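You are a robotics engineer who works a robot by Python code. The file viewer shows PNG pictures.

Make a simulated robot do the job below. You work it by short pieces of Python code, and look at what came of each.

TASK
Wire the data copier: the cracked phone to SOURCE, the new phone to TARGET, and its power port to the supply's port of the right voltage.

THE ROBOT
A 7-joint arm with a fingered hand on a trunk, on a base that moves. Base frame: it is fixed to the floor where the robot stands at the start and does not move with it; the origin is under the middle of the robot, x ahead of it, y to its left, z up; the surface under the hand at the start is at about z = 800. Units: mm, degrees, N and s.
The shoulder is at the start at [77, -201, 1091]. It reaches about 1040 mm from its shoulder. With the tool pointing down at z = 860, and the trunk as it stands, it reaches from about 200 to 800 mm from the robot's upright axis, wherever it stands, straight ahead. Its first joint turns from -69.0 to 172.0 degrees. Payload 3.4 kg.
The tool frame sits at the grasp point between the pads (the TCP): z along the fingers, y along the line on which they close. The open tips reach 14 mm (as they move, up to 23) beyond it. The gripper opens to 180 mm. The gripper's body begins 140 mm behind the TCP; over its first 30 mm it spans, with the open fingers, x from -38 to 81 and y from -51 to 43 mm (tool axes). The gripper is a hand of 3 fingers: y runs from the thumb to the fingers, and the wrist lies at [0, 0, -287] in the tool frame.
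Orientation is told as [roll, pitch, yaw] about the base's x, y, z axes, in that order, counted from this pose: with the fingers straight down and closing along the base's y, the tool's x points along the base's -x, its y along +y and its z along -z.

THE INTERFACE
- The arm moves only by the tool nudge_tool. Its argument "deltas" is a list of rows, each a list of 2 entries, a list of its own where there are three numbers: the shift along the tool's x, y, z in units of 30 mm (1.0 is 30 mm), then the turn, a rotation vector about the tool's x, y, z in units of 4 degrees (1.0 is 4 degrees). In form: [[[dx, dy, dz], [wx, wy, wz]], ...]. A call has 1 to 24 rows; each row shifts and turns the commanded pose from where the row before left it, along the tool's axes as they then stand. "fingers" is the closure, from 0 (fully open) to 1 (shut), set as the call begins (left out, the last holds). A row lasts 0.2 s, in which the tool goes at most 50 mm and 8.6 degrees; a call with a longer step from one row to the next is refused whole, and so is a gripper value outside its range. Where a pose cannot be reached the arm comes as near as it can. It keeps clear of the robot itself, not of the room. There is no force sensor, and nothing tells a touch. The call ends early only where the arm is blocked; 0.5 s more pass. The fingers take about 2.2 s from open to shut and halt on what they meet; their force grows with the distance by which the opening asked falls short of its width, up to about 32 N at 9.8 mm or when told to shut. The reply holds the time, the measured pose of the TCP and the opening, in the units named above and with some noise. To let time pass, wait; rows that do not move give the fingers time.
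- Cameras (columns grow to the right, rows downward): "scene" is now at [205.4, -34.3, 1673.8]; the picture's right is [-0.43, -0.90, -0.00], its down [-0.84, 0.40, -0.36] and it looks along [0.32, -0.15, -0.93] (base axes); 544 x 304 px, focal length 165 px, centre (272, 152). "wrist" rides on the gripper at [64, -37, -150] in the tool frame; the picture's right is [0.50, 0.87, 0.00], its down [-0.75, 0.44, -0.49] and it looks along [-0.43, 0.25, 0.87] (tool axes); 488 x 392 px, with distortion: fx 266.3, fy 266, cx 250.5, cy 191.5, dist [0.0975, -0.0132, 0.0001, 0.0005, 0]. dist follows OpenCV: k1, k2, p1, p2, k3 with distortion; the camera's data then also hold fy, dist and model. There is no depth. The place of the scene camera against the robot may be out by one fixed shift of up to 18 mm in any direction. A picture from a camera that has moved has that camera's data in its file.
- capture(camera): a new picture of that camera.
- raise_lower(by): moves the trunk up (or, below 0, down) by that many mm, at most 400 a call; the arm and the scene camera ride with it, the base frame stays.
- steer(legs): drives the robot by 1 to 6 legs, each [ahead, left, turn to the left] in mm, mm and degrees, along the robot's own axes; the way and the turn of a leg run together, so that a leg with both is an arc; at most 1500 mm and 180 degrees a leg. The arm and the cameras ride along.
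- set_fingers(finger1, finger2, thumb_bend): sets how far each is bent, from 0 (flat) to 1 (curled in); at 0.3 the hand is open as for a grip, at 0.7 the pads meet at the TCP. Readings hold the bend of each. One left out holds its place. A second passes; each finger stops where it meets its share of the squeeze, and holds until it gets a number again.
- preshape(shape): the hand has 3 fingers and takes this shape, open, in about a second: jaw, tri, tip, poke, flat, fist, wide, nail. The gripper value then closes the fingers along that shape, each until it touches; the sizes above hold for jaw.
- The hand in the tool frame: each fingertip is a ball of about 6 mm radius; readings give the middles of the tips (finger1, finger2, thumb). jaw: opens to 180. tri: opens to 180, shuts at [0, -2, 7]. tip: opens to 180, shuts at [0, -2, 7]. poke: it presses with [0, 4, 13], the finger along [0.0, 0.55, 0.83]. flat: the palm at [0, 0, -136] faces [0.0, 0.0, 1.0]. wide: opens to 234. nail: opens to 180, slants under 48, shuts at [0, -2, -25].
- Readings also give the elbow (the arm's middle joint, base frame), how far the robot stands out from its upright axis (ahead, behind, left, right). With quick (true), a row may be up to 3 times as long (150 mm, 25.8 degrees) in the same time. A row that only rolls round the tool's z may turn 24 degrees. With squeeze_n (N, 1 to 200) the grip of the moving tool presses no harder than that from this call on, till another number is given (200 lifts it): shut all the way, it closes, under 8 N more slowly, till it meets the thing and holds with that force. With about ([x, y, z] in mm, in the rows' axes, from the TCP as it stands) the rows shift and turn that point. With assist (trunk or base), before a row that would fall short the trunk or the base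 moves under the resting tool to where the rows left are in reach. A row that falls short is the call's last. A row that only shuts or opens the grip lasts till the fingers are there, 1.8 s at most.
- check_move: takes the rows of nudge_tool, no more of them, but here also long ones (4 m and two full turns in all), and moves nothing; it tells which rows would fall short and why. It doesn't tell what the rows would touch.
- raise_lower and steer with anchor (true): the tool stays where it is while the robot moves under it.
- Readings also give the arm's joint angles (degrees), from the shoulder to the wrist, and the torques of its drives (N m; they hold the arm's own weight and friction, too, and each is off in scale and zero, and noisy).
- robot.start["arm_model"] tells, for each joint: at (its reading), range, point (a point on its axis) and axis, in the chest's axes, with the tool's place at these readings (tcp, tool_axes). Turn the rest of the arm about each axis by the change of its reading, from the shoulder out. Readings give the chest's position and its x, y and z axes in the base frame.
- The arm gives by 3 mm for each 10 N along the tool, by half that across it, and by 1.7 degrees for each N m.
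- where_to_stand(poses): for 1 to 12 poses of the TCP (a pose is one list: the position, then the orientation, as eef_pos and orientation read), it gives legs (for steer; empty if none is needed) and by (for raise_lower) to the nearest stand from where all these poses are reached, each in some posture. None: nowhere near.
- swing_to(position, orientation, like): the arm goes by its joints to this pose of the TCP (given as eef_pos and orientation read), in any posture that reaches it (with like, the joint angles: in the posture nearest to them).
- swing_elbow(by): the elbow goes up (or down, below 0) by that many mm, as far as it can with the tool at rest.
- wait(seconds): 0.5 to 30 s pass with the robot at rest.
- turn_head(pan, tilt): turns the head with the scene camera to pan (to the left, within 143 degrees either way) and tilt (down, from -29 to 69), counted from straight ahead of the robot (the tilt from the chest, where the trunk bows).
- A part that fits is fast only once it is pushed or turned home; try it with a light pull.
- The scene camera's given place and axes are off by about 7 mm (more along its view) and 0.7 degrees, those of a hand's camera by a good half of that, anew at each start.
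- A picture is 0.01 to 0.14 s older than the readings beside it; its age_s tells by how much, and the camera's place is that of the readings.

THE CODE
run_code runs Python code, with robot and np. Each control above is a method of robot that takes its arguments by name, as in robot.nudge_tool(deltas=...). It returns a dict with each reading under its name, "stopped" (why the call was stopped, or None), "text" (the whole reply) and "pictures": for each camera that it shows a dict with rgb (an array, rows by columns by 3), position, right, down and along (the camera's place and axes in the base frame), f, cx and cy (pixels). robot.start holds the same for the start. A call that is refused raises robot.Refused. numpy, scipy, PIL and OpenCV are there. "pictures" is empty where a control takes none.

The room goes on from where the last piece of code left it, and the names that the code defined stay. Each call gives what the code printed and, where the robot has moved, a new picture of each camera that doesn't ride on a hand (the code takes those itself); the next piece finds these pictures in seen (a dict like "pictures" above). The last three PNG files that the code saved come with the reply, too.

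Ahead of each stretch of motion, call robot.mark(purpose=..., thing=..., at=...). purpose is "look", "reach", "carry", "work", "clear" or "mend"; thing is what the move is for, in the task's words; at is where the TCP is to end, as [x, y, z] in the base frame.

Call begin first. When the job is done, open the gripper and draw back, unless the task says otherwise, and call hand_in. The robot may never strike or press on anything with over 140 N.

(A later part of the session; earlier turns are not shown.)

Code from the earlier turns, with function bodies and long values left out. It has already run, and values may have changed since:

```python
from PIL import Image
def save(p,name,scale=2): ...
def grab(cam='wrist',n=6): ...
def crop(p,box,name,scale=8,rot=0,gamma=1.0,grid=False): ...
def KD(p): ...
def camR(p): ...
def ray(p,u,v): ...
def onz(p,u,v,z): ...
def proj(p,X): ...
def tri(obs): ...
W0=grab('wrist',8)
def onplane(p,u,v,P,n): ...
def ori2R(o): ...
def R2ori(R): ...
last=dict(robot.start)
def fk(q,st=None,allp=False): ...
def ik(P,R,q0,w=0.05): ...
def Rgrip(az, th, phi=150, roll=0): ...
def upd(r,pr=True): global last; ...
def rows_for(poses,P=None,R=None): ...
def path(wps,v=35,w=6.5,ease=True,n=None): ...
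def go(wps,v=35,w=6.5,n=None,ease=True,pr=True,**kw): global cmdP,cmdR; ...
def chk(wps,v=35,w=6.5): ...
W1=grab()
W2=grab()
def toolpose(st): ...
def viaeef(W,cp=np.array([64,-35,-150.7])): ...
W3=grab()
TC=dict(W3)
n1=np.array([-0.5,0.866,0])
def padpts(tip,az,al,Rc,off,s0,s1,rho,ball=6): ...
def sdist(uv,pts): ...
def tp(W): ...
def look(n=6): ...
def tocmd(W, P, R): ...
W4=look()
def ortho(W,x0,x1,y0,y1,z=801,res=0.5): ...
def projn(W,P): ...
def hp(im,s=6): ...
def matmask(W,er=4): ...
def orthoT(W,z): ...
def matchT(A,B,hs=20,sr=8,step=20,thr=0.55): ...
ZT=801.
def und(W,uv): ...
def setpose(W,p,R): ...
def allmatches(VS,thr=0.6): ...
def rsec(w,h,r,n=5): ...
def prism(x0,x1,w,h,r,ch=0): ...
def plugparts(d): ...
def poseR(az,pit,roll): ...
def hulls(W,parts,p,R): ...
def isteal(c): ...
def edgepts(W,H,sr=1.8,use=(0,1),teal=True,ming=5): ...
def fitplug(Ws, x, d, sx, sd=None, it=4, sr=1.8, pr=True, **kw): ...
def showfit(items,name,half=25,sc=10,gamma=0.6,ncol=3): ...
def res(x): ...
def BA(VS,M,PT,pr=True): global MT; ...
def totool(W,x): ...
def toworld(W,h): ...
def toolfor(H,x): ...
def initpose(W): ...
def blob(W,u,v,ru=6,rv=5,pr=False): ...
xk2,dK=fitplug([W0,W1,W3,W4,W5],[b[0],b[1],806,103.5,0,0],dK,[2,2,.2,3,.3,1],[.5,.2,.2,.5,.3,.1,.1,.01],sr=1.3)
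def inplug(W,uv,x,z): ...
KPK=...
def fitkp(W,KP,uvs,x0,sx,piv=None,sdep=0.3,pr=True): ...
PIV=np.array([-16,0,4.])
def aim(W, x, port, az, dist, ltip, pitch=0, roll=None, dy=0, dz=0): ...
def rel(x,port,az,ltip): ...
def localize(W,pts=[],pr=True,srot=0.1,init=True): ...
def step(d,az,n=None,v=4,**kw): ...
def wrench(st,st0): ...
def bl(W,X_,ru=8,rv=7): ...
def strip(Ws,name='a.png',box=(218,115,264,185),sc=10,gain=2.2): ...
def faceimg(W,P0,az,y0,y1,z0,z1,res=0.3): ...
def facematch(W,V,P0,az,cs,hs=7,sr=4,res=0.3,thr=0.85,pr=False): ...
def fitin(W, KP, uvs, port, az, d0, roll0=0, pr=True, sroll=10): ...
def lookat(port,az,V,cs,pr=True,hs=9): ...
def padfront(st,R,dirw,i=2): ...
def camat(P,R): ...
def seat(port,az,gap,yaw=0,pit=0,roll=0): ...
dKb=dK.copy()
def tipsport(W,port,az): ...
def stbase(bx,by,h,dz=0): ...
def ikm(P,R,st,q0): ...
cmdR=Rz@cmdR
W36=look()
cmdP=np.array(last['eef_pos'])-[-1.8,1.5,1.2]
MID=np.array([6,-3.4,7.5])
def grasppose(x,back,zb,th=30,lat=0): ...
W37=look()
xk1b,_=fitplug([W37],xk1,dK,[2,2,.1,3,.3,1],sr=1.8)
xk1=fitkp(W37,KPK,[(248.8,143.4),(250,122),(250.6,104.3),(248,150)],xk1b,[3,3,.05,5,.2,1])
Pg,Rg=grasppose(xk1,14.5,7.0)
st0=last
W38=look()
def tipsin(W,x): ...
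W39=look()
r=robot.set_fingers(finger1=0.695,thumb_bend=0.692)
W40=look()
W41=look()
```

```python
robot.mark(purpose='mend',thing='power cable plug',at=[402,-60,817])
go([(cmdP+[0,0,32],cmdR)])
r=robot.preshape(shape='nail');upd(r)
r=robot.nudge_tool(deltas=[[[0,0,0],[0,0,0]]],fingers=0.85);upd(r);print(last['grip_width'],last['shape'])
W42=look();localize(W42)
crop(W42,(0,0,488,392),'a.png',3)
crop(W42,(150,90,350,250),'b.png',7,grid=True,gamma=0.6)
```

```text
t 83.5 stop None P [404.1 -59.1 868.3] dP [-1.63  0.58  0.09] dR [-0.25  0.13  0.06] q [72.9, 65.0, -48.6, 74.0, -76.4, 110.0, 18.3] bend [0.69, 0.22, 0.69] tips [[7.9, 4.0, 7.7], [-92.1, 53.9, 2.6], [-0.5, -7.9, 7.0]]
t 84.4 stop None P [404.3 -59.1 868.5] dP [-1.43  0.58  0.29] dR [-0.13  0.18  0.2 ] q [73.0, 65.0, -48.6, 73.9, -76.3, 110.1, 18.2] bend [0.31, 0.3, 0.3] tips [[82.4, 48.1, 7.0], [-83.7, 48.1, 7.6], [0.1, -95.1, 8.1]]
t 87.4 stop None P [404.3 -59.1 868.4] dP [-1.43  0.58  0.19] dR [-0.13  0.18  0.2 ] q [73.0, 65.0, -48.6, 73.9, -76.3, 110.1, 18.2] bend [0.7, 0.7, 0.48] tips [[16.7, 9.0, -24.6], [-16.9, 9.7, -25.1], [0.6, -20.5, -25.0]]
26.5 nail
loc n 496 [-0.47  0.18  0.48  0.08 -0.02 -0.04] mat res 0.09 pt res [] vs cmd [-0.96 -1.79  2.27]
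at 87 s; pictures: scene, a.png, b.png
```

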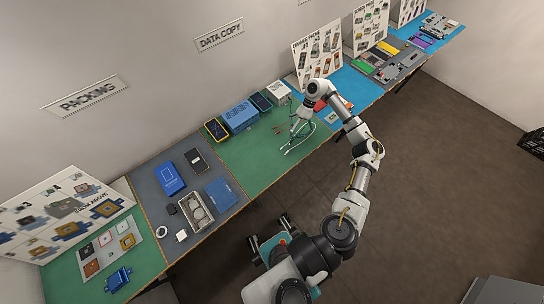

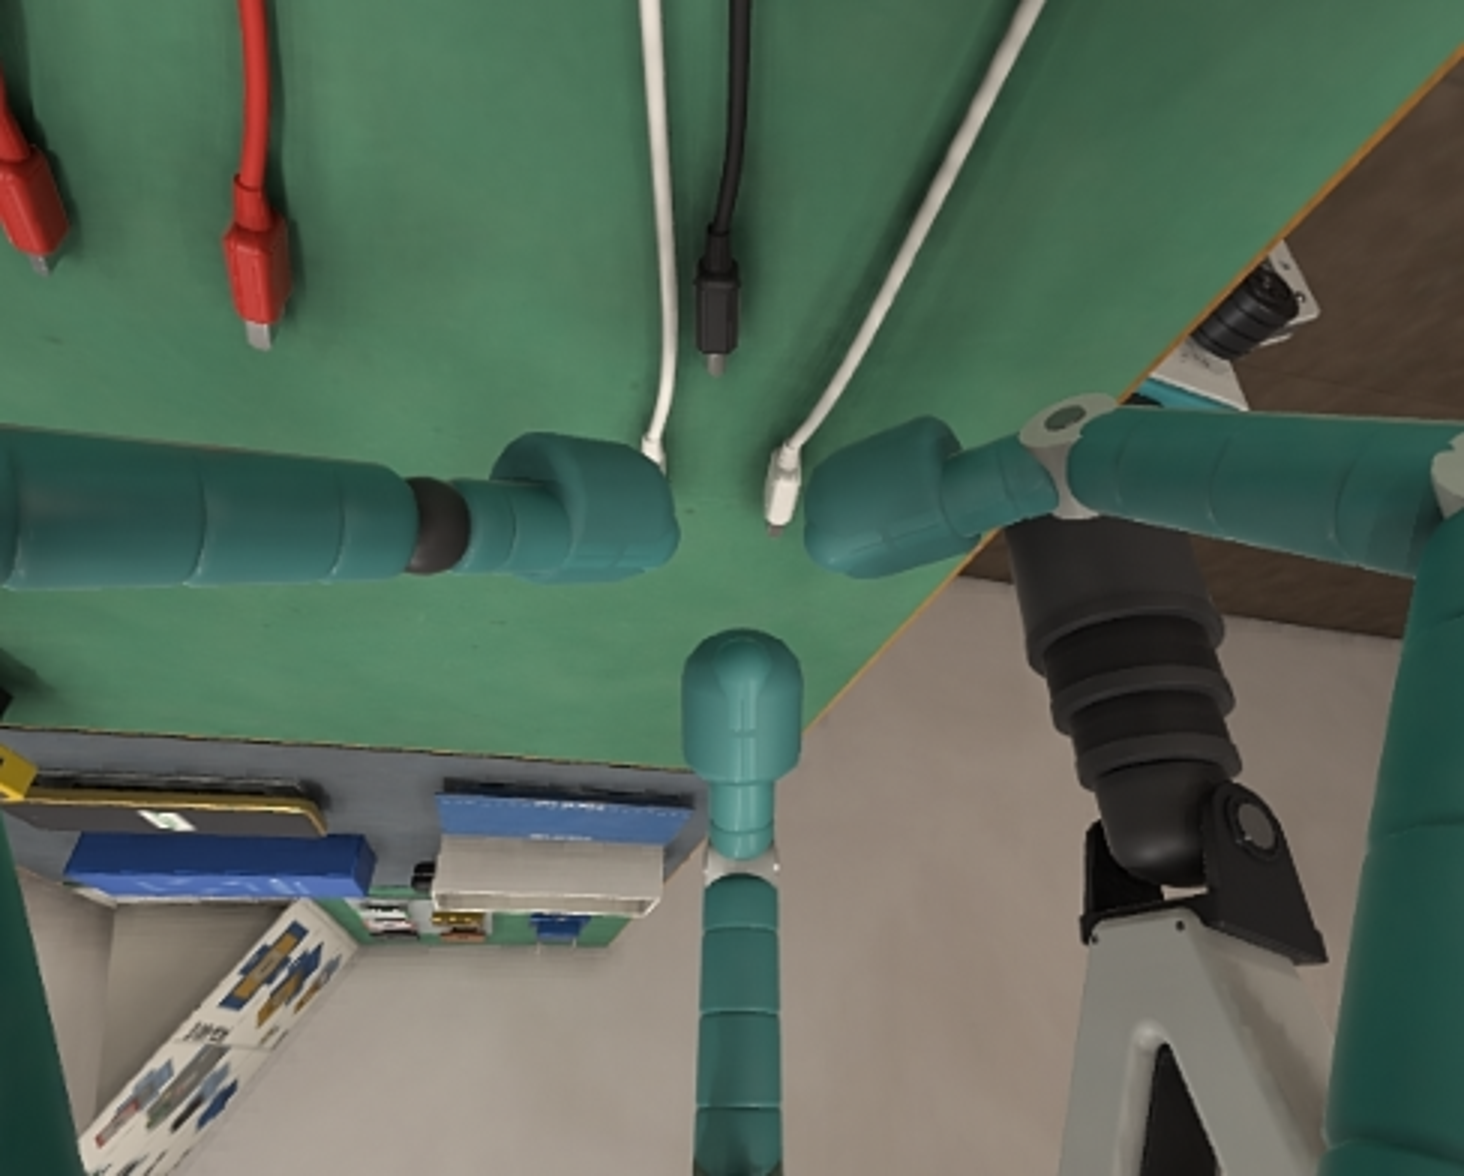

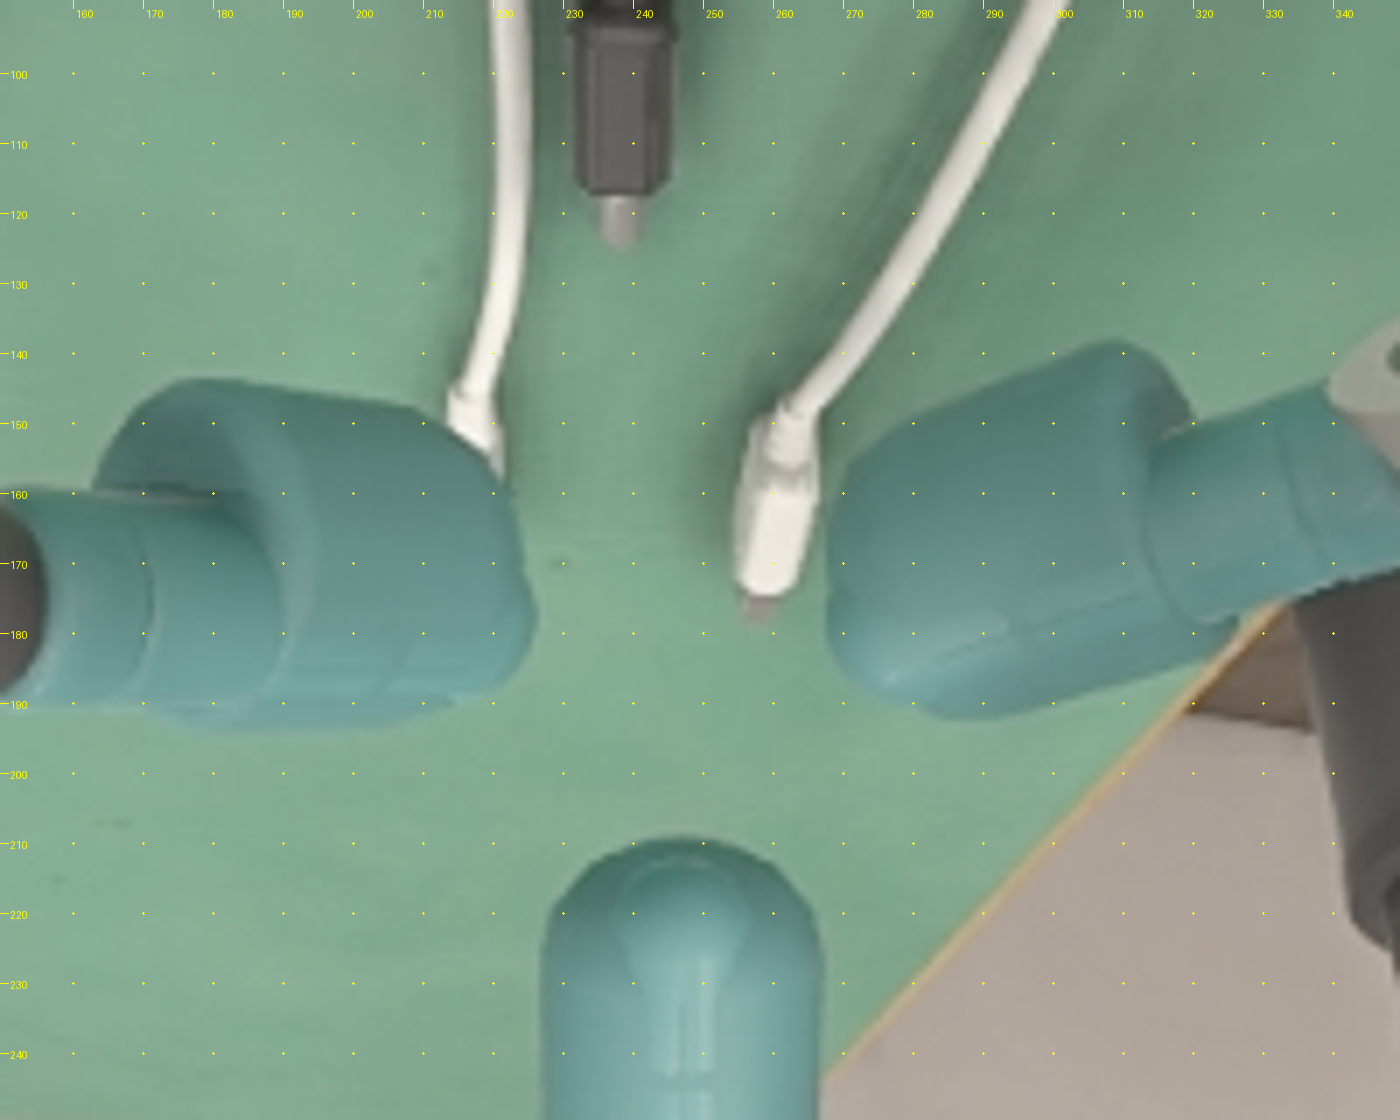

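```python
print(proj(TC,W42['st']['fingertips']))
for nm,uv in dict(dip=(146,175),padtop=(176,168),far=(3,170)).items(): print('thumb',nm,onplane(TC,*uv,np.zeros(3),np.array([1.,0,0])))
for nm,uv in dict(dip=(357,153),padtop=(316,160),pip=(487,167)).items():
    X_=onplane(TC,*uv,np.zeros(3),n1);print('f1',nm,np.hypot(X_[0],X_[1]).round(1),X_[2].round(1))
print('jaw path')
for nm,uv in dict(dip=(179,161),pip=(72,180)).items(): print('thumb',nm,onplane(TC,*uv,np.zeros(3),np.array([1.,0,0])))
for nm,uv in dict(dip=(325,151),pip=(410,180)).items():
    X_=onplane(TC,*uv,np.zeros(3),n1);print('f1',nm,np.hypot(X_[0],X_[1]).round(1),X_[2].round(1))
xk1=fitkp(W42,KPK,[(238.2,117.5),(238.6,94.3),None,(238.3,125.2)],xk1+[8,0,0,0,0,0],[9,9,.05,9,.2,1])
print([ (poseR(xk1[3],0,0).T@(onz(W42,u,v,803)-xk1[:3])).round(1) for u,v in [(220,60),(222,90),(222.8,110),(221.5,128)]])
# plugs on edge
def init_edge(W,uv_front_top,h,az):
    b=onz(W,*uv_front_top,ZT+h);return np.r_[b[:2],ZT+h/2,az,0,90]
sx=[1.5,1.5,.4,3,.5,2];sd=[1,.7,.5,.5,1,.5,.3,.01]
xrA,drA=fitplug([W0,W1,W3,W4,W36,W42],init_edge(W3,(166,125.5),15.5,79),[21,16,8,2,11,12,4.5,.5],sx,sd,sr=1.6,it=6)
xrC,drC=fitplug([W0,W1,W3,W4,W36,W42],init_edge(W3,(117.5,111.5),11.5,80),[19,12,6.5,2.5,7,8.3,2.5,1.2],sx,sd,sr=1.6,it=6)
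xwA,dwA=fitplug([W0,W1,W2,W36,W37,W42],init_edge(W2,(291.5,175.3),15.5,98),[21,16,8,2,11,12,4.5,.5],sx,sd,sr=1.6,it=6)
xwC,dwC=fitplug([W0,W1,W3,W4,W36,W37],init_edge(W3,(256.5,172.3),10.5,96),[18,11,6.5,2.5,6,6.9,1.9,.6],sx,sd,sr=1.6,it=6)
showfit([(W,xwA,dwA) for W in (W0,W1,W36,W37)]+[(W,xwC,dwC) for W in (W0,W1,W36,W37)],'a.png',half=24,sc=8,ncol=4)
showfit([(W,xrA,drA) for W in (W1,W3,W36,W42)]+[(W,xrC,drC) for W in (W1,W3,W36,W42)],'b.png',half=24,sc=8,ncol=4)
```

```text
[[279.29 178.1 ]
 [246.9  226.07]
 [211.83 176.61]]
thumb dip [  0.   -45.52 -48.4 ]
thumb padtop [  0.   -37.22 -32.34]
thumb far [ -0.   -74.07 -75.63]
f1 dip 54.5 -35.0
f1 padtop 38.5 -23.5
f1 pip 75.9 -73.9
jaw path
thumb dip [  0.   -37.66 -24.71]
thumb pip [ -0.   -61.28 -68.61]
f1 dip 44.3 -19.0
f1 pip 60.3 -66.3
plug [409.22 -48.42 806.18 100.48  -0.47   0.09] res [ 0.08  0.45 -0.01 -0.38 -0.07  0.02]
[array([-38.9, -12. ,  -3.2]), array([-17. , -11.7,  -3.2]), array([  0.8, -11.9,  -3.2]), array([ 19.9, -13.8,  -3.2])]
pose [512.64 -36.19 807.97  80.41  -0.12  91.44] dims [19.65 15.29  7.52  1.85  9.45 14.16  3.67  0.5 ] n [28, 42, 74, 101, 115, 109] rms 0.53
pose [552.18 -40.39 806.72  81.11  -0.15  90.62] dims [18.1  12.67  6.93  2.93  8.17  4.94  0.29  1.2 ] n [26, 46, 57, 94, 128, 100] rms 0.41
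pose [377.14  12.38 809.2   97.08  -0.08  88.94] dims [20.82 13.52  8.33  2.06  9.22 11.98  3.67  0.5 ] n [47, 49, 47, 113, 56, 57] rms 0.41
pose [416.6   19.91 807.33  96.16  -0.38  91.49] dims [18.01 11.13  7.04  2.66  6.99  6.64  1.69  0.6 ] n [34, 34, 28, 42, 100, 42] rms 0.44
at 87 s; pictures: a.png, b.png
```

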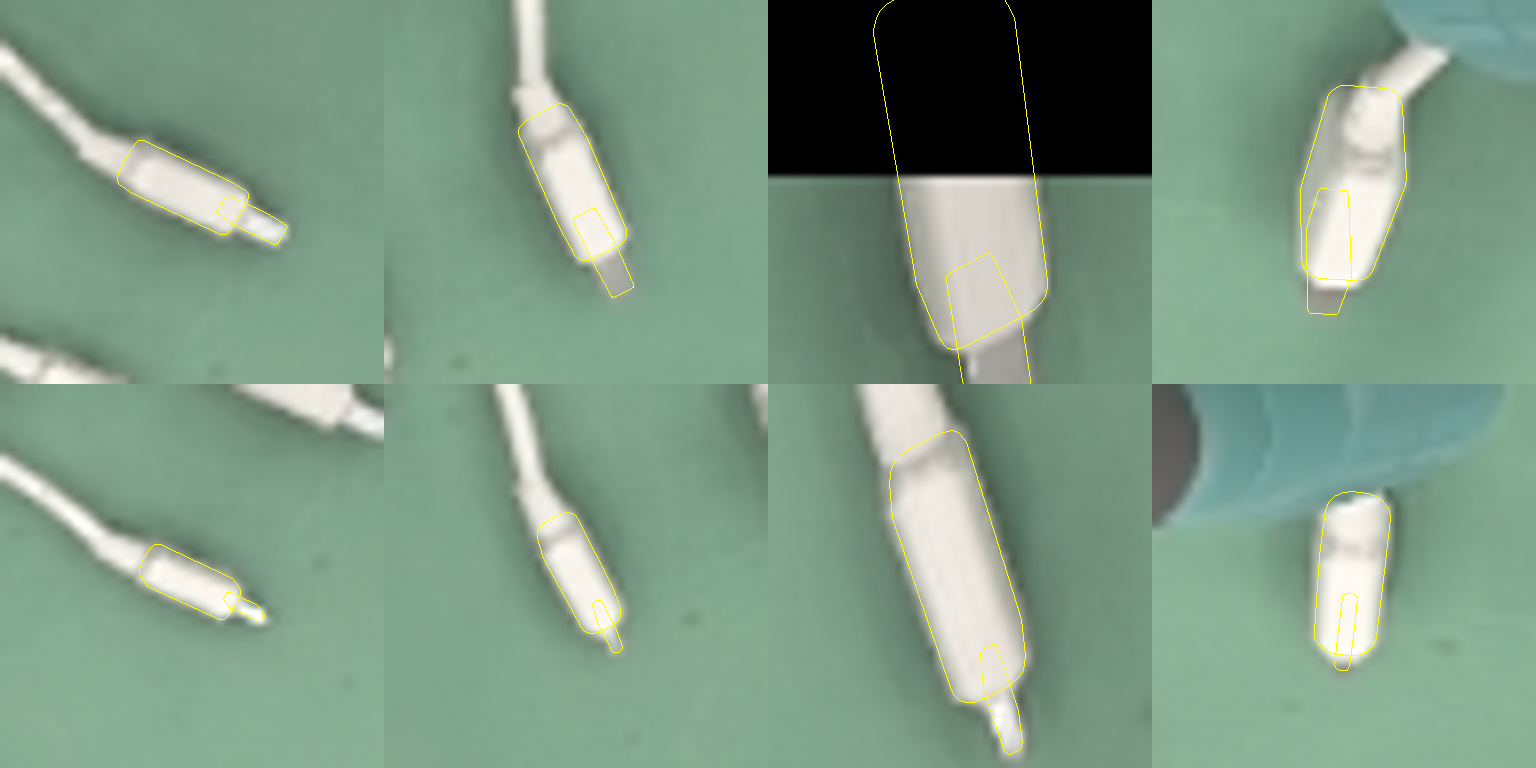

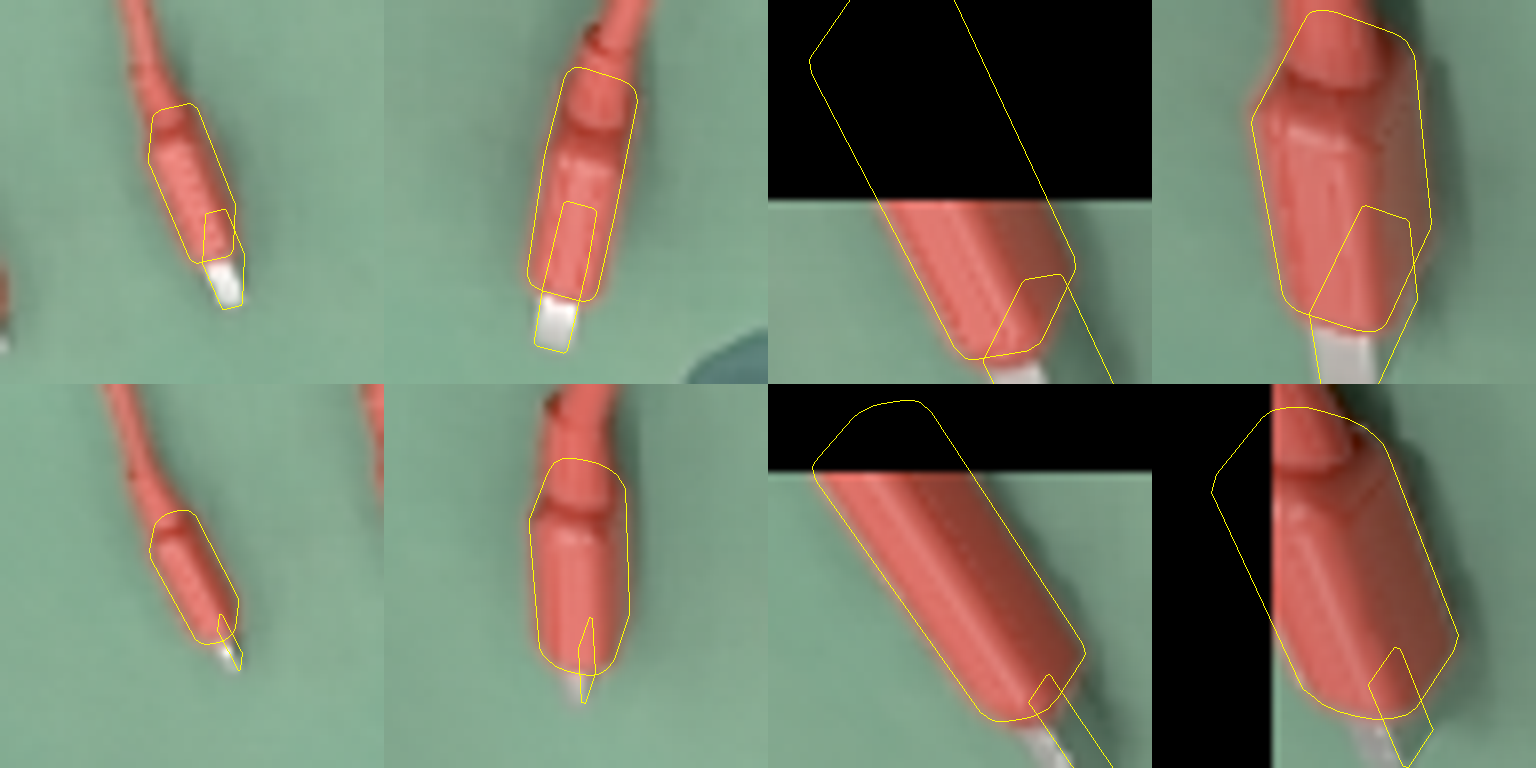

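```python
r=robot.set_fingers(finger1=0.645,thumb_bend=0.66,finger2=0.22);upd(r)
def tipw(W,i,st=None):
    P,R=tp(W);return P+R@np.array((st or W['st'])['fingertips'][i])
Rp=poseR(xk1[3],0,0);Rg=Rgrip(xk1[3],30);tt=np.array(last['fingertips'][2])
def thumbat(x,y,h):
    G=xk1[:3]+Rp@[x,y,0];G[2]=ZT+h;return tocmd(W42,G-Rg@tt,Rg)
robot.mark(purpose='reach',thing='second plug of the power cable',at=thumbat(-15,-6,10)[0].tolist())
go([thumbat(-14,-13,24),thumbat(-13,-12.5,14.3),thumbat(-12,-4.5,13.6),thumbat(-15.5,-6.5,13)],v=7)
W43=look();localize(W43);tipsin(W43,xk1)
strip([W43],box=(200,120,300,200),sc=12,gain=1.8)
```

```text
t 88.9 stop None P [404.3 -59.1 868.4] dP [-1.43  0.58  0.19] dR [-0.13  0.18  0.2 ] q [73.0, 65.0, -48.6, 73.9, -76.3, 110.1, 18.2] bend [0.7, 0.51, 0.66] tips [[8.1, 4.5, -1.0], [-43.1, 25.3, -0.6], [0.0, -7.2, 1.3]]
t 91.9 stop None P [410.4 -57.7 818.3] dP [-2.41  1.7   3.65] dR [ 0.17 -0.06 -0.06] q [67.4, 65.3, -49.0, 73.5, -76.4, 103.6, 17.0] bend [0.64, 0.22, 0.66] tips [[16.3, 11.5, 6.7], [-93.6, 53.8, 1.7], [0.7, -14.5, 7.4]]
loc n 346 [ 0.65  1.12 -0.81  0.03  0.02 -0.06] mat res 0.08 pt res [] vs cmd [-1.25  0.08  5.3 ]
   tips in plug frame [array([-15.02,  17.73,   3.53]), array([-14.23, -12.59,   3.37])]
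at 92 s; pictures: scene, a.png
```

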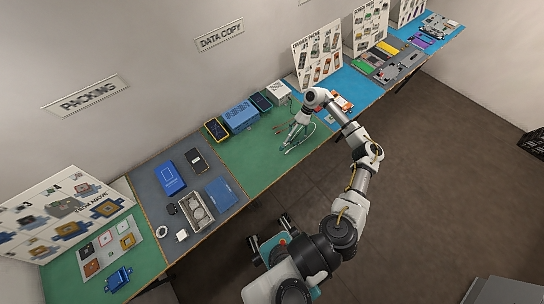

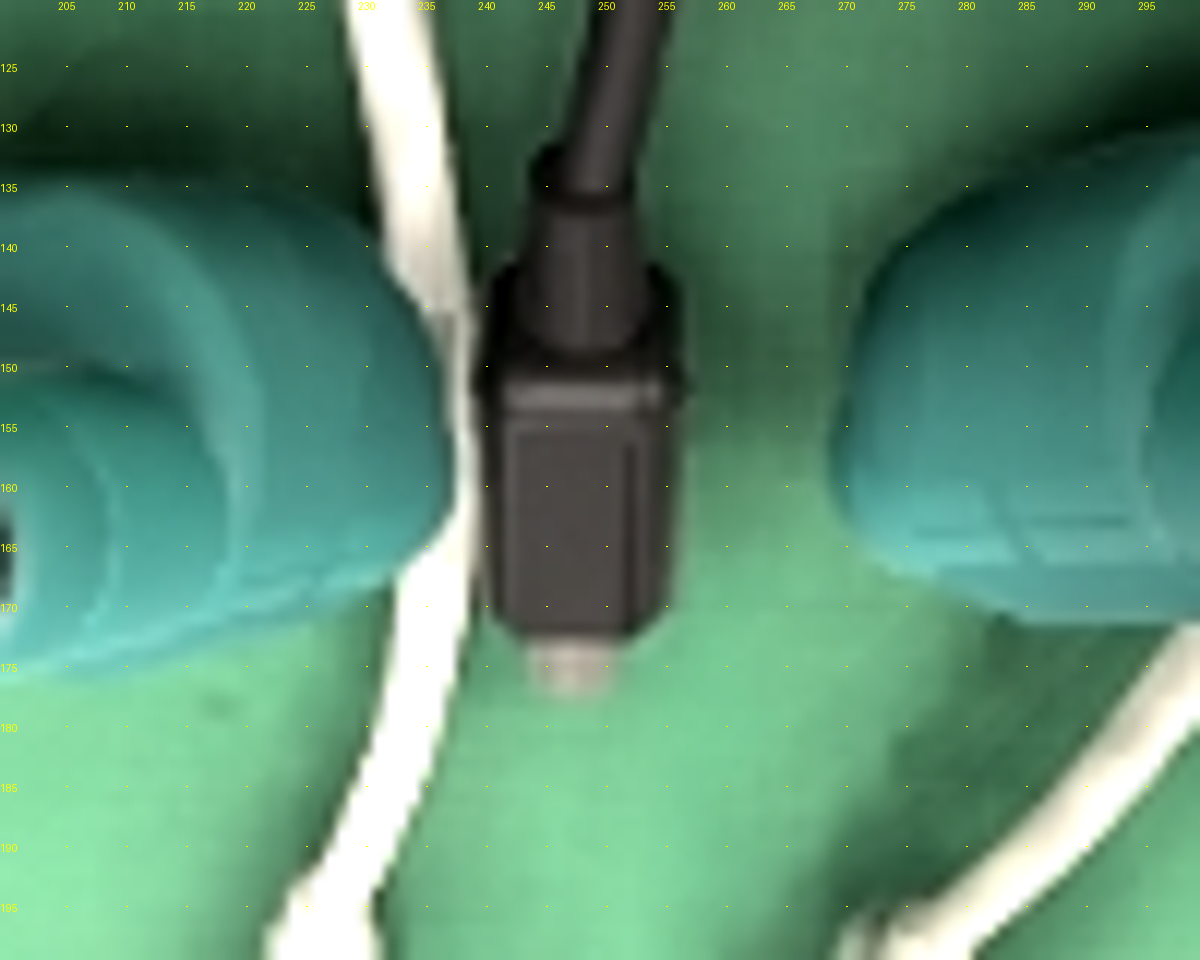

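```python
xk1=fitkp(W43,KPK,[(247.6,172.6),(248,152.4),(247.8,134),(247.3,177.6)],xk1,[9,9,.05,9,.2,1]);tipsin(W43,xk1)
P,R=tp(W43);m=poseR(xk1[3],0,0).T@(P+R@MID-xk1[:3]);print('mid',m)
step([-15-m[0],-m[1],3.6],xk1[3],n=1);st0=last
r=robot.set_fingers(finger1=0.668,thumb_bend=0.668);upd(r)
W44=look();localize(W44);tipsin(W44,xk1)
strip([W44],box=(200,120,300,200),sc=12,gain=1.8)
```

```text
plug [409.76 -48.63 806.18  99.81  -0.57  -0.31] res [-0.09  0.13 -0.23 -0.27  0.19 -0.02  0.14  0.27]
   tips in plug frame [array([-14.93,  18.05,   3.51]), array([-13.79, -12.26,   3.35])]
mid [-13.01   0.02   3.81]
t 92.7 stop None P [411.1 -61.4 819.6] dP [-2.07 -0.05  1.35] dR [0.02 0.1  0.08] q [67.8, 65.1, -49.1, 73.0, -76.6, 104.0, 16.9] bend [0.64, 0.22, 0.66] tips [[19.3, 7.0, 5.6], [-93.6, 53.8, 1.7], [0.7, -14.5, 7.4]]
t 93.8 stop None P [411.1 -61.1 819.1] dP [-2.07  0.25  0.85] dR [0.02 0.1  0.08] q [67.8, 65.1, -49.1, 73.1, -76.7, 104.0, 17.0] bend [0.66, 0.22, 0.66] tips [[13.8, 8.8, 6.7], [-93.6, 53.8, 1.7], [-0.1, -15.8, 7.4]]
loc n 363 [-1.18  0.23  0.06  0.    0.01 -0.03] mat res 0.08 pt res [] vs cmd [-1.25 -1.22  2.69]
   tips in plug frame [array([-17.45,  14.71,   4.96]), array([-17.06, -13.54,   4.3 ])]
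at 94 s; pictures: scene, a.png
```

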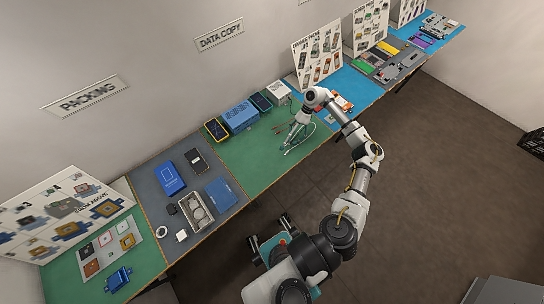

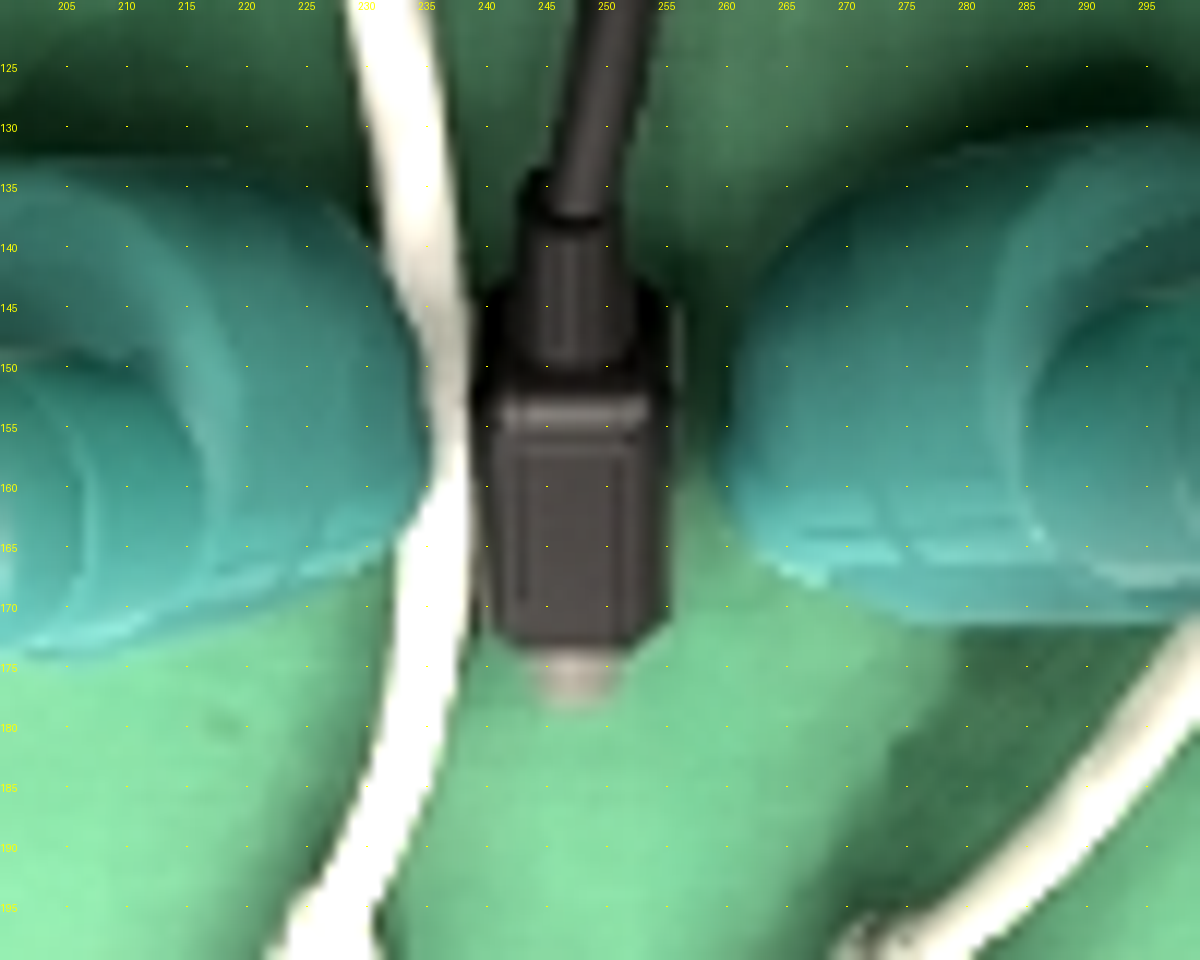

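```python
import inspect
W45=look();localize(W45)
print(last['fingertips'],last.keys())
tipsin(W45,xk1)
Image.fromarray(np.clip(W45['rgb'],0,255).astype(np.uint8)).resize((976,784),Image.BICUBIC).save('a.png')
crop(W45,(200,110,300,220),'b.png',9,gamma=0.7,grid=5)
print(KPK,PIV,dK,dKb,drA,drC,dwA,dwC)
```

```text
loc n 361 [-1.02  0.11  0.19  0.02  0.04 -0.03] mat res 0.07 pt res [] vs cmd [-1.17 -1.37  2.78]
[[13.8, 8.8, 6.7], [-93.6, 53.8, 1.7], [-0.1, -15.8, 7.4]] dict_keys(['stopped', 'clock', 'eef_pos', 'orientation', 'grip_width', 'shape', 'bend', 'fingertips', 'joint angles', 'joint torques', 'elbow', 'trunk travel left (down, up)', 'robot x, y, heading', 'stands out', 'chest position', 'chest axes', 'head pan, tilt'])
   tips in plug frame [array([-17.63,  14.67,   5.06]), array([-17.22, -13.59,   4.39])]
[[  0.63   0.     4.6 ]
 [-21.03   0.     4.7 ]
 [-31.17   0.    -0.  ]
 [ 10.59   0.     2.2 ]] [-16.   0.   4.] [20.27 10.05 10.    2.22  9.35  5.28  5.3   2.65] [20.27 10.05 10.    2.22  0.7   5.28  5.3   2.65] [19.65 15.29  7.52  1.85  9.45 14.16  3.67  0.5 ] [18.1  12.67  6.93  2.93  8.17  4.94  0.29  1.2 ] [20.82 13.52  8.33  2.06  9.22 11.98  3.67  0.5 ] [18.01 11.13  7.04  2.66  6.99  6.64  1.69  0.6 ]
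at 94 s; pictures: a.png, b.png
```

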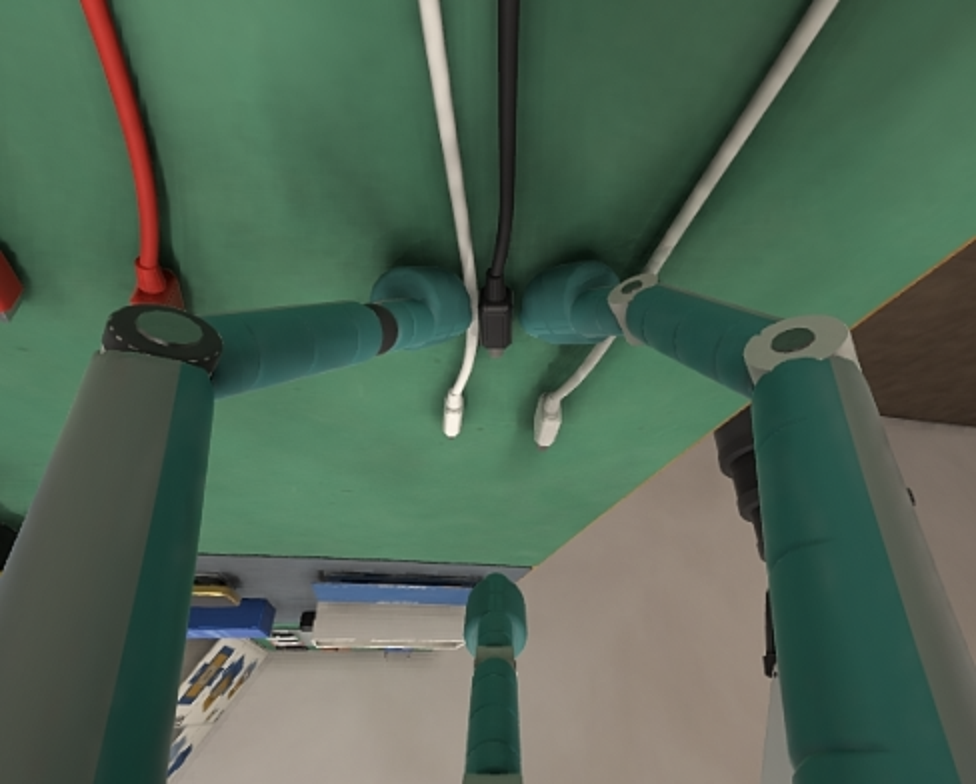

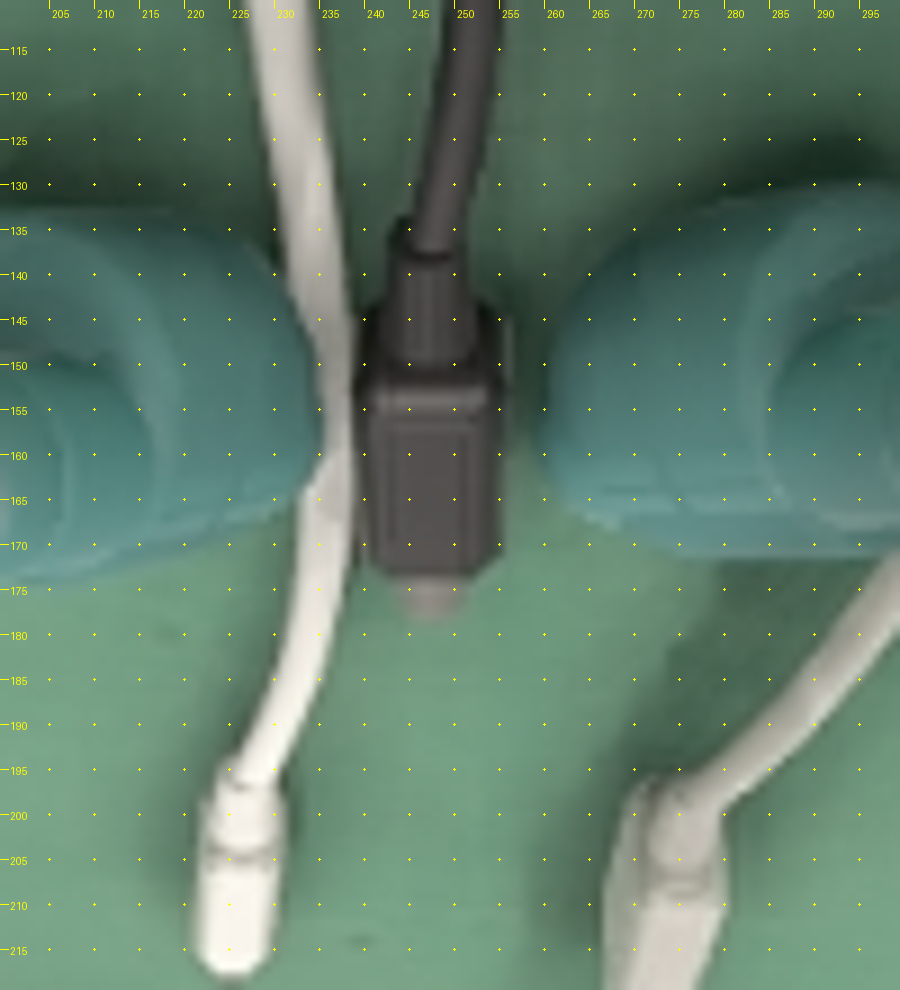

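```python
robot.mark(purpose='reach',thing='power cable plug for the copier',at=[float(v) for v in cmdP])
upd(robot.set_fingers(finger1=0.686,thumb_bend=0.686))
W46=look();localize(W46);tipsin(W46,xk1)
strip([W45,W46],'a.png',box=(220,125,275,190),sc=9)
```

```text
t 94.9 stop None P [411.1 -61.2 819.1] dP [-2.07  0.15  0.85] dR [0.02 0.1  0.08] q [67.8, 65.1, -49.1, 73.1, -76.7, 104.0, 17.0] bend [0.68, 0.22, 0.68] tips [[9.1, 6.2, 7.5], [-93.6, 53.8, 1.7], [-0.8, -10.7, 7.5]]
loc n 335 [-0.84  0.33  0.06  0.01  0.07 -0.03] mat res 0.08 pt res [] vs cmd [-1.07 -1.26  2.76]
   tips in plug frame [array([-14.71,   9.97,   5.78]), array([-14.4 ,  -9.61,   5.89])]
at 95 s; pictures: scene, a.png
```

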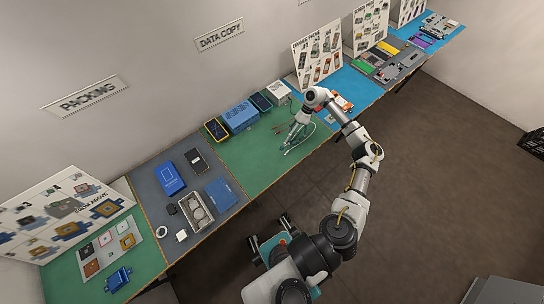

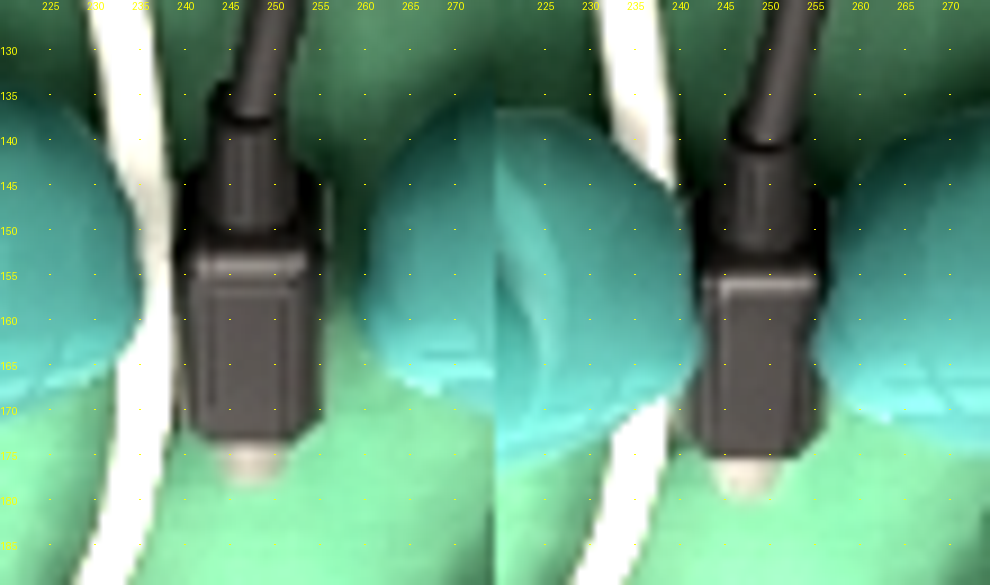

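```python
az=99.8
# strand position on mat
for uv in [(235,135),(236.5,170),(234,185),(233.5,125)]:
    X=onz(W46,uv,ZT+1.8); print(uv,poseR(az,0,0).T@(np.array(X).ravel()-xk1[:3]))
robot.mark(purpose='carry',thing='power cable plug for the copier',at=[float(v) for v in cmdP+poseR(az,0,0)@[0,-7,5.5]])
go([(cmdP+[0,0,5.5],cmdR),(cmdP+poseR(az,0,0)@[0,-7,5.5],cmdR)],v=3,n=5)
W47=look();localize(W47);tipsin(W47,xk1)
strip([W46,W47],'a.png',box=(220,115,275,200),sc=9,gain=1.6)
```

```text
Traceback (most recent call last):
  File "code79", line 5, in <module>
    X=onz(W46,uv,ZT+1.8); print(uv,poseR(az,0,0).T@(np.array(X).ravel()-xk1[:3]))
TypeError: onz() missing 1 required positional argument: 'z'
at 95 s; pictures: none, as the robot has not moved
```

```python
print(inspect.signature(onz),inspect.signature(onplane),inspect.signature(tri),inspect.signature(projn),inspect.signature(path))
for uv in [(235,135),(236.5,170),(234,185),(233.5,125)]:
    X=onz(W46,*uv,ZT+1.8); print(uv,poseR(az,0,0).T@(np.array(X).ravel()-xk1[:3]))
```

```text
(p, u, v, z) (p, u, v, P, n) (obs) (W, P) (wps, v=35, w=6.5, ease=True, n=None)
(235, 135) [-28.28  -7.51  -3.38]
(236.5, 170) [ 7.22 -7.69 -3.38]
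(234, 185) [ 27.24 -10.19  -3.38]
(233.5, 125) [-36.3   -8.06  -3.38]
at 95 s; pictures: none, as the robot has not moved
```

```python
robot.mark(purpose='carry',thing='power cable plug for the copier',at=[float(v) for v in cmdP+poseR(az,0,0)@[0,-7.7,5.5]])
go([(cmdP+[0,0,5.5],cmdR),(cmdP+poseR(az,0,0)@[0,-7.7,5.5],cmdR)],v=3,n=5)
W47=look();localize(W47);tipsin(W47,xk1)
strip([W46,W47],'a.png',box=(220,115,275,200),sc=9,gain=1.6)
```

```text
t 96.4 stop None P [418.  -59.5 824.3] dP [-2.75  0.54  0.55] dR [0.06 0.19 0.13] q [69.1, 64.0, -49.2, 71.8, -77.3, 104.9, 17.2] bend [0.68, 0.22, 0.68] tips [[8.9, 5.3, 7.1], [-93.6, 53.8, 1.7], [-0.8, -10.7, 7.5]]
loc n 347 [-0.79  0.69 -0.23  0.13 -0.02  0.04] mat res 0.07 pt res [] vs cmd [-1.86 -1.33  2.4 ]
   tips in plug frame [array([-15.13,   2.19,  11.13]), array([-14.38, -16.51,  11.01])]
at 96 s; pictures: scene, a.png
```

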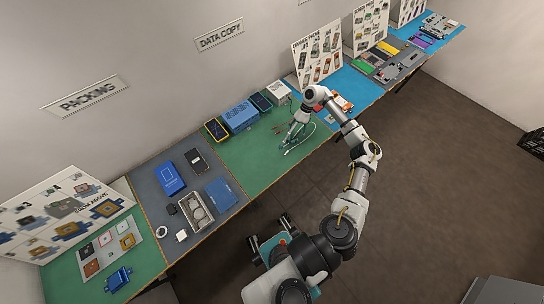

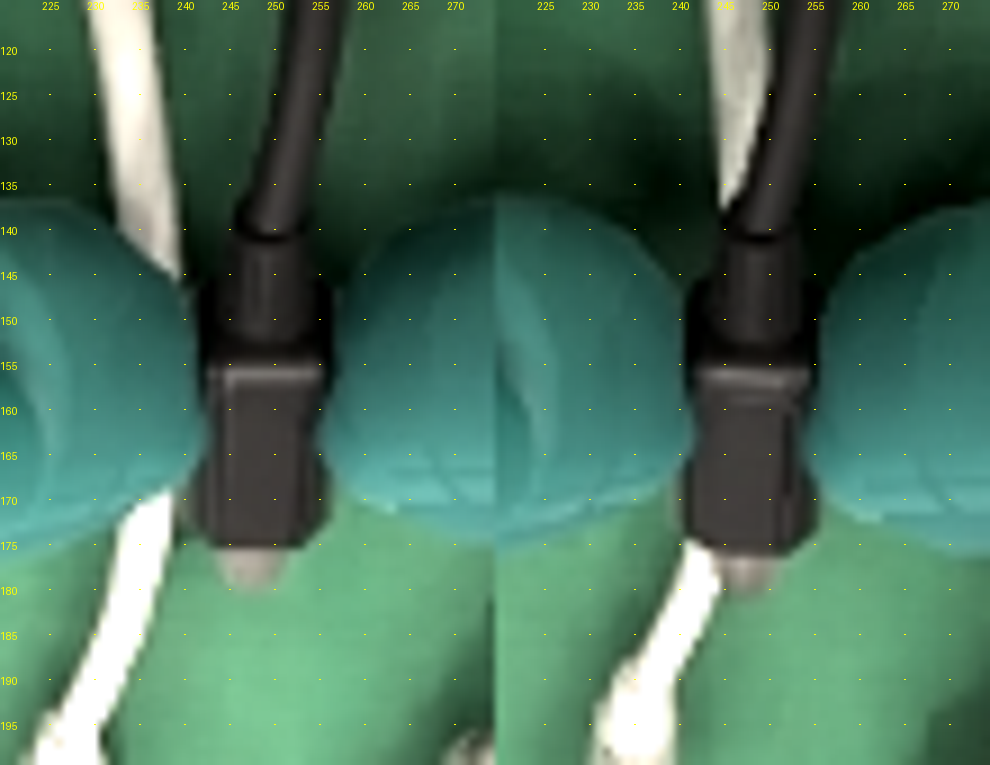

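```python
for uv in [(242,178),(238.5,186),(246.3,125),(246,118)]:
    X=onz(W47,*uv,ZT+1.8); print(uv,poseR(az,0,0).T@(np.array(X).ravel()-xk1[:3]))
x0=np.r_[xk1[:3]+poseR(az,0,0)@[1,-7,5],az,0,0]
x=fitkp(W47,KPK,[(247.7,176),(248.6,156.3),(248.6,141),(247,180.5)],x0,[3,3,0.7,8,8,8])
print(poseR(az,0,0).T@(x[:3]-xk1[:3]));tipsin(W47,x)
```

```text
(242, 178) [ 25.19 -11.    -3.38]
(238.5, 186) [ 37.02 -13.96  -3.38]
(246.3, 125) [-31.17  -7.86  -3.38]
(246, 118) [-36.61  -8.05  -3.38]
plug [416.21 -44.64 810.71  98.67  -2.1   -4.41] res [-0.06 -0.06  0.02  0.94 -0.   -0.75  0.04 -0.08]
[ 2.83 -7.03  4.53]
   tips in plug frame [array([-18.27,   8.86,   6.08]), array([-17.14,  -9.82,   6.  ])]
at 96 s; pictures: none, as the robot has not moved
```

```python
robot.mark(purpose='carry',thing='power cable plug for the copier',at=[float(v) for v in cmdP+[0,0,-6]])
st0=last
step([0,-0.4,-6],az,n=4)
W48=look();localize(W48);tipsin(W48,xk1);print(wrench(last,st0))
strip([W47,W48],'a.png',box=(220,115,275,200),sc=9,gain=1.6)
```

```text
t 97.4 stop None P [419.4 -60.4 819.2] dP [-1.75 -0.43  1.45] dR [0.02 0.1  0.08] q [68.7, 63.9, -49.3, 71.8, -77.3, 104.4, 16.9] bend [0.69, 0.22, 0.68] tips [[7.2, 6.5, 5.5], [-93.6, 53.8, 1.7], [-0.8, -10.7, 7.5]]
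loc n 346 [-0.63  0.52 -0.27  0.1   0.06 -0.  ] mat res 0.08 pt res [] vs cmd [-1.47 -0.7   3.39]
   tips in plug frame [array([-13.56,   1.49,   8.55]), array([-13.78, -17.41,   6.02])]
[ 0.77  0.62 -3.11]
at 98 s; pictures: scene, a.png
```

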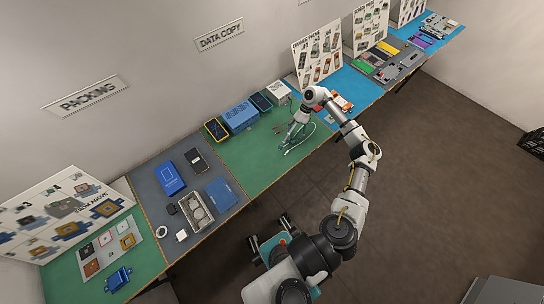

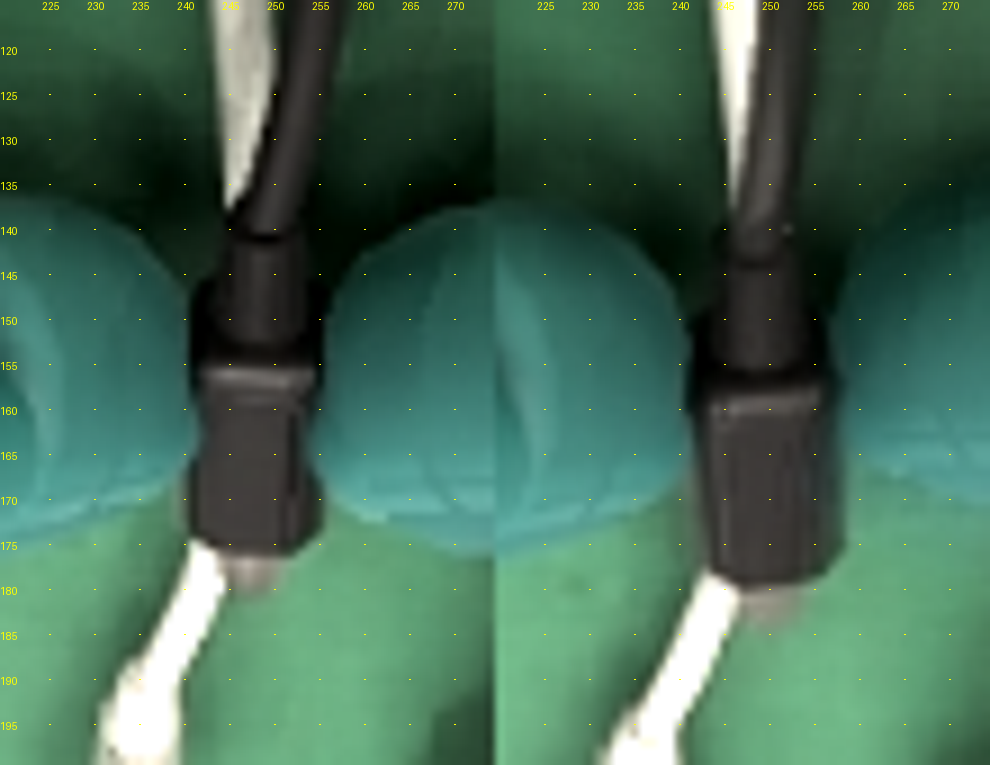

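```python
W48=look();localize(W48);print(W48['st']['fingertips'],W48['st']['bend']);tipsin(W48,xk1)
strip([W47,W48],'a.png',box=(225,130,275,195),sc=11,gain=2.2)
```

```text
loc n 357 [-0.63  0.38 -0.3   0.1   0.05 -0.  ] mat res 0.08 pt res [] vs cmd [-1.5  -0.74  3.48]
[[7.2, 6.5, 5.5], [-93.6, 53.8, 1.7], [-0.8, -10.7, 7.5]] [0.69, 0.22, 0.68]
   tips in plug frame [array([-13.59,   1.53,   8.64]), array([-13.82, -17.38,   6.11])]
at 98 s; pictures: a.png
```

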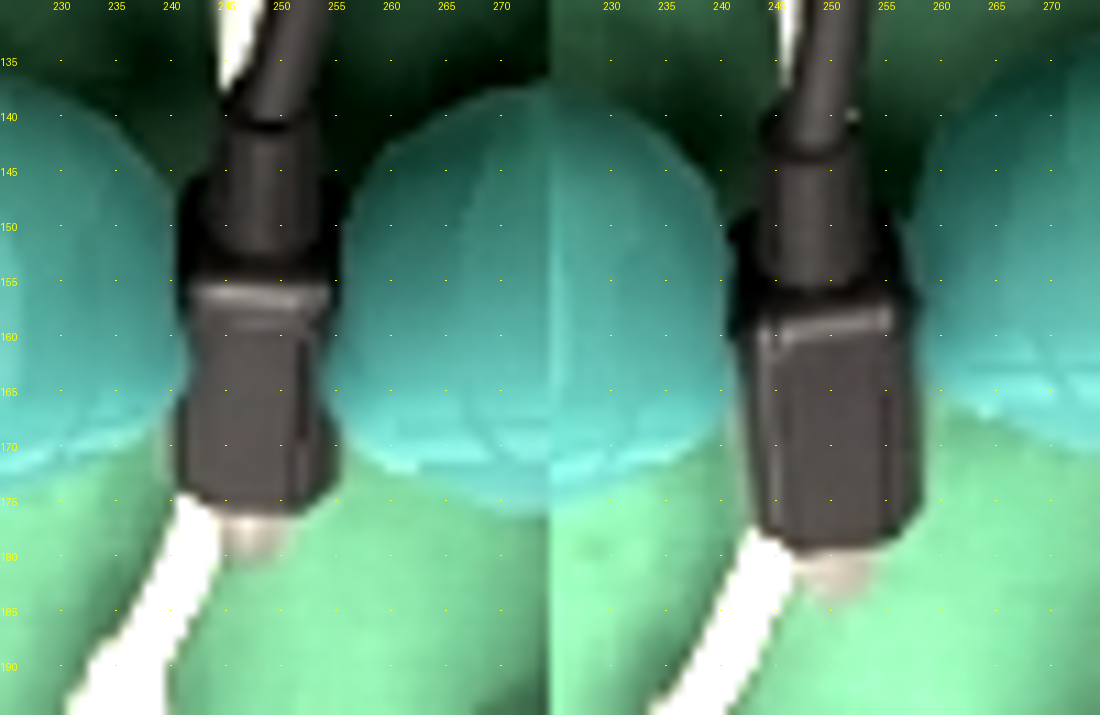

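```python
print(W48['r'])
def look(n=6):
    W=grab('wrist',n);W['st']=W['r'] if 'fingertips' in W['r'] else last;W['cmd']=(cmdP.copy(),cmdR.copy());return W
W48['st']=W48['r']
x0=np.r_[xk1[:3]+poseR(az,0,0)@[3,-7,3.6],az,0,0]
x48=fitkp(W48,KPK,[(250.7,179.3),(249.3,158.8),(248.3,143.7),(250.7,184)],x0,[3,3,0.7,8,8,8])
print(poseR(az,0,0).T@(x48[:3]-xk1[:3]));tipsin(W48,x48)
```

```text
{'stopped': None, 'taken': ''}
plug [415.19 -44.96 808.94 102.55  -0.79  -4.41] res [-0.13 -0.06  0.13  1.2  -0.07 -0.96  0.07 -0.08]
[ 2.69 -5.98  2.75]
Traceback (most recent call last):
  File "code85", line 8, in <module>
    print(poseR(az,0,0).T@(x48[:3]-xk1[:3]));tipsin(W48,x48)
                                             ~~~~~~^^^^^^^^^
  File "code69", line 8, in tipsin
    P,R=tp(W);Rq_=poseR(x[3],x[4],0);print('   tips in plug frame',[Rq_.T@(P+R@np.array(W['st']['fingertips'][i])-x[:3]) for i in(0,2)])
                                                                                        ~~~~~~~^^^^^^^^^^^^^^
KeyError: 'fingertips'
at 98 s; pictures: none, as the robot has not moved
```

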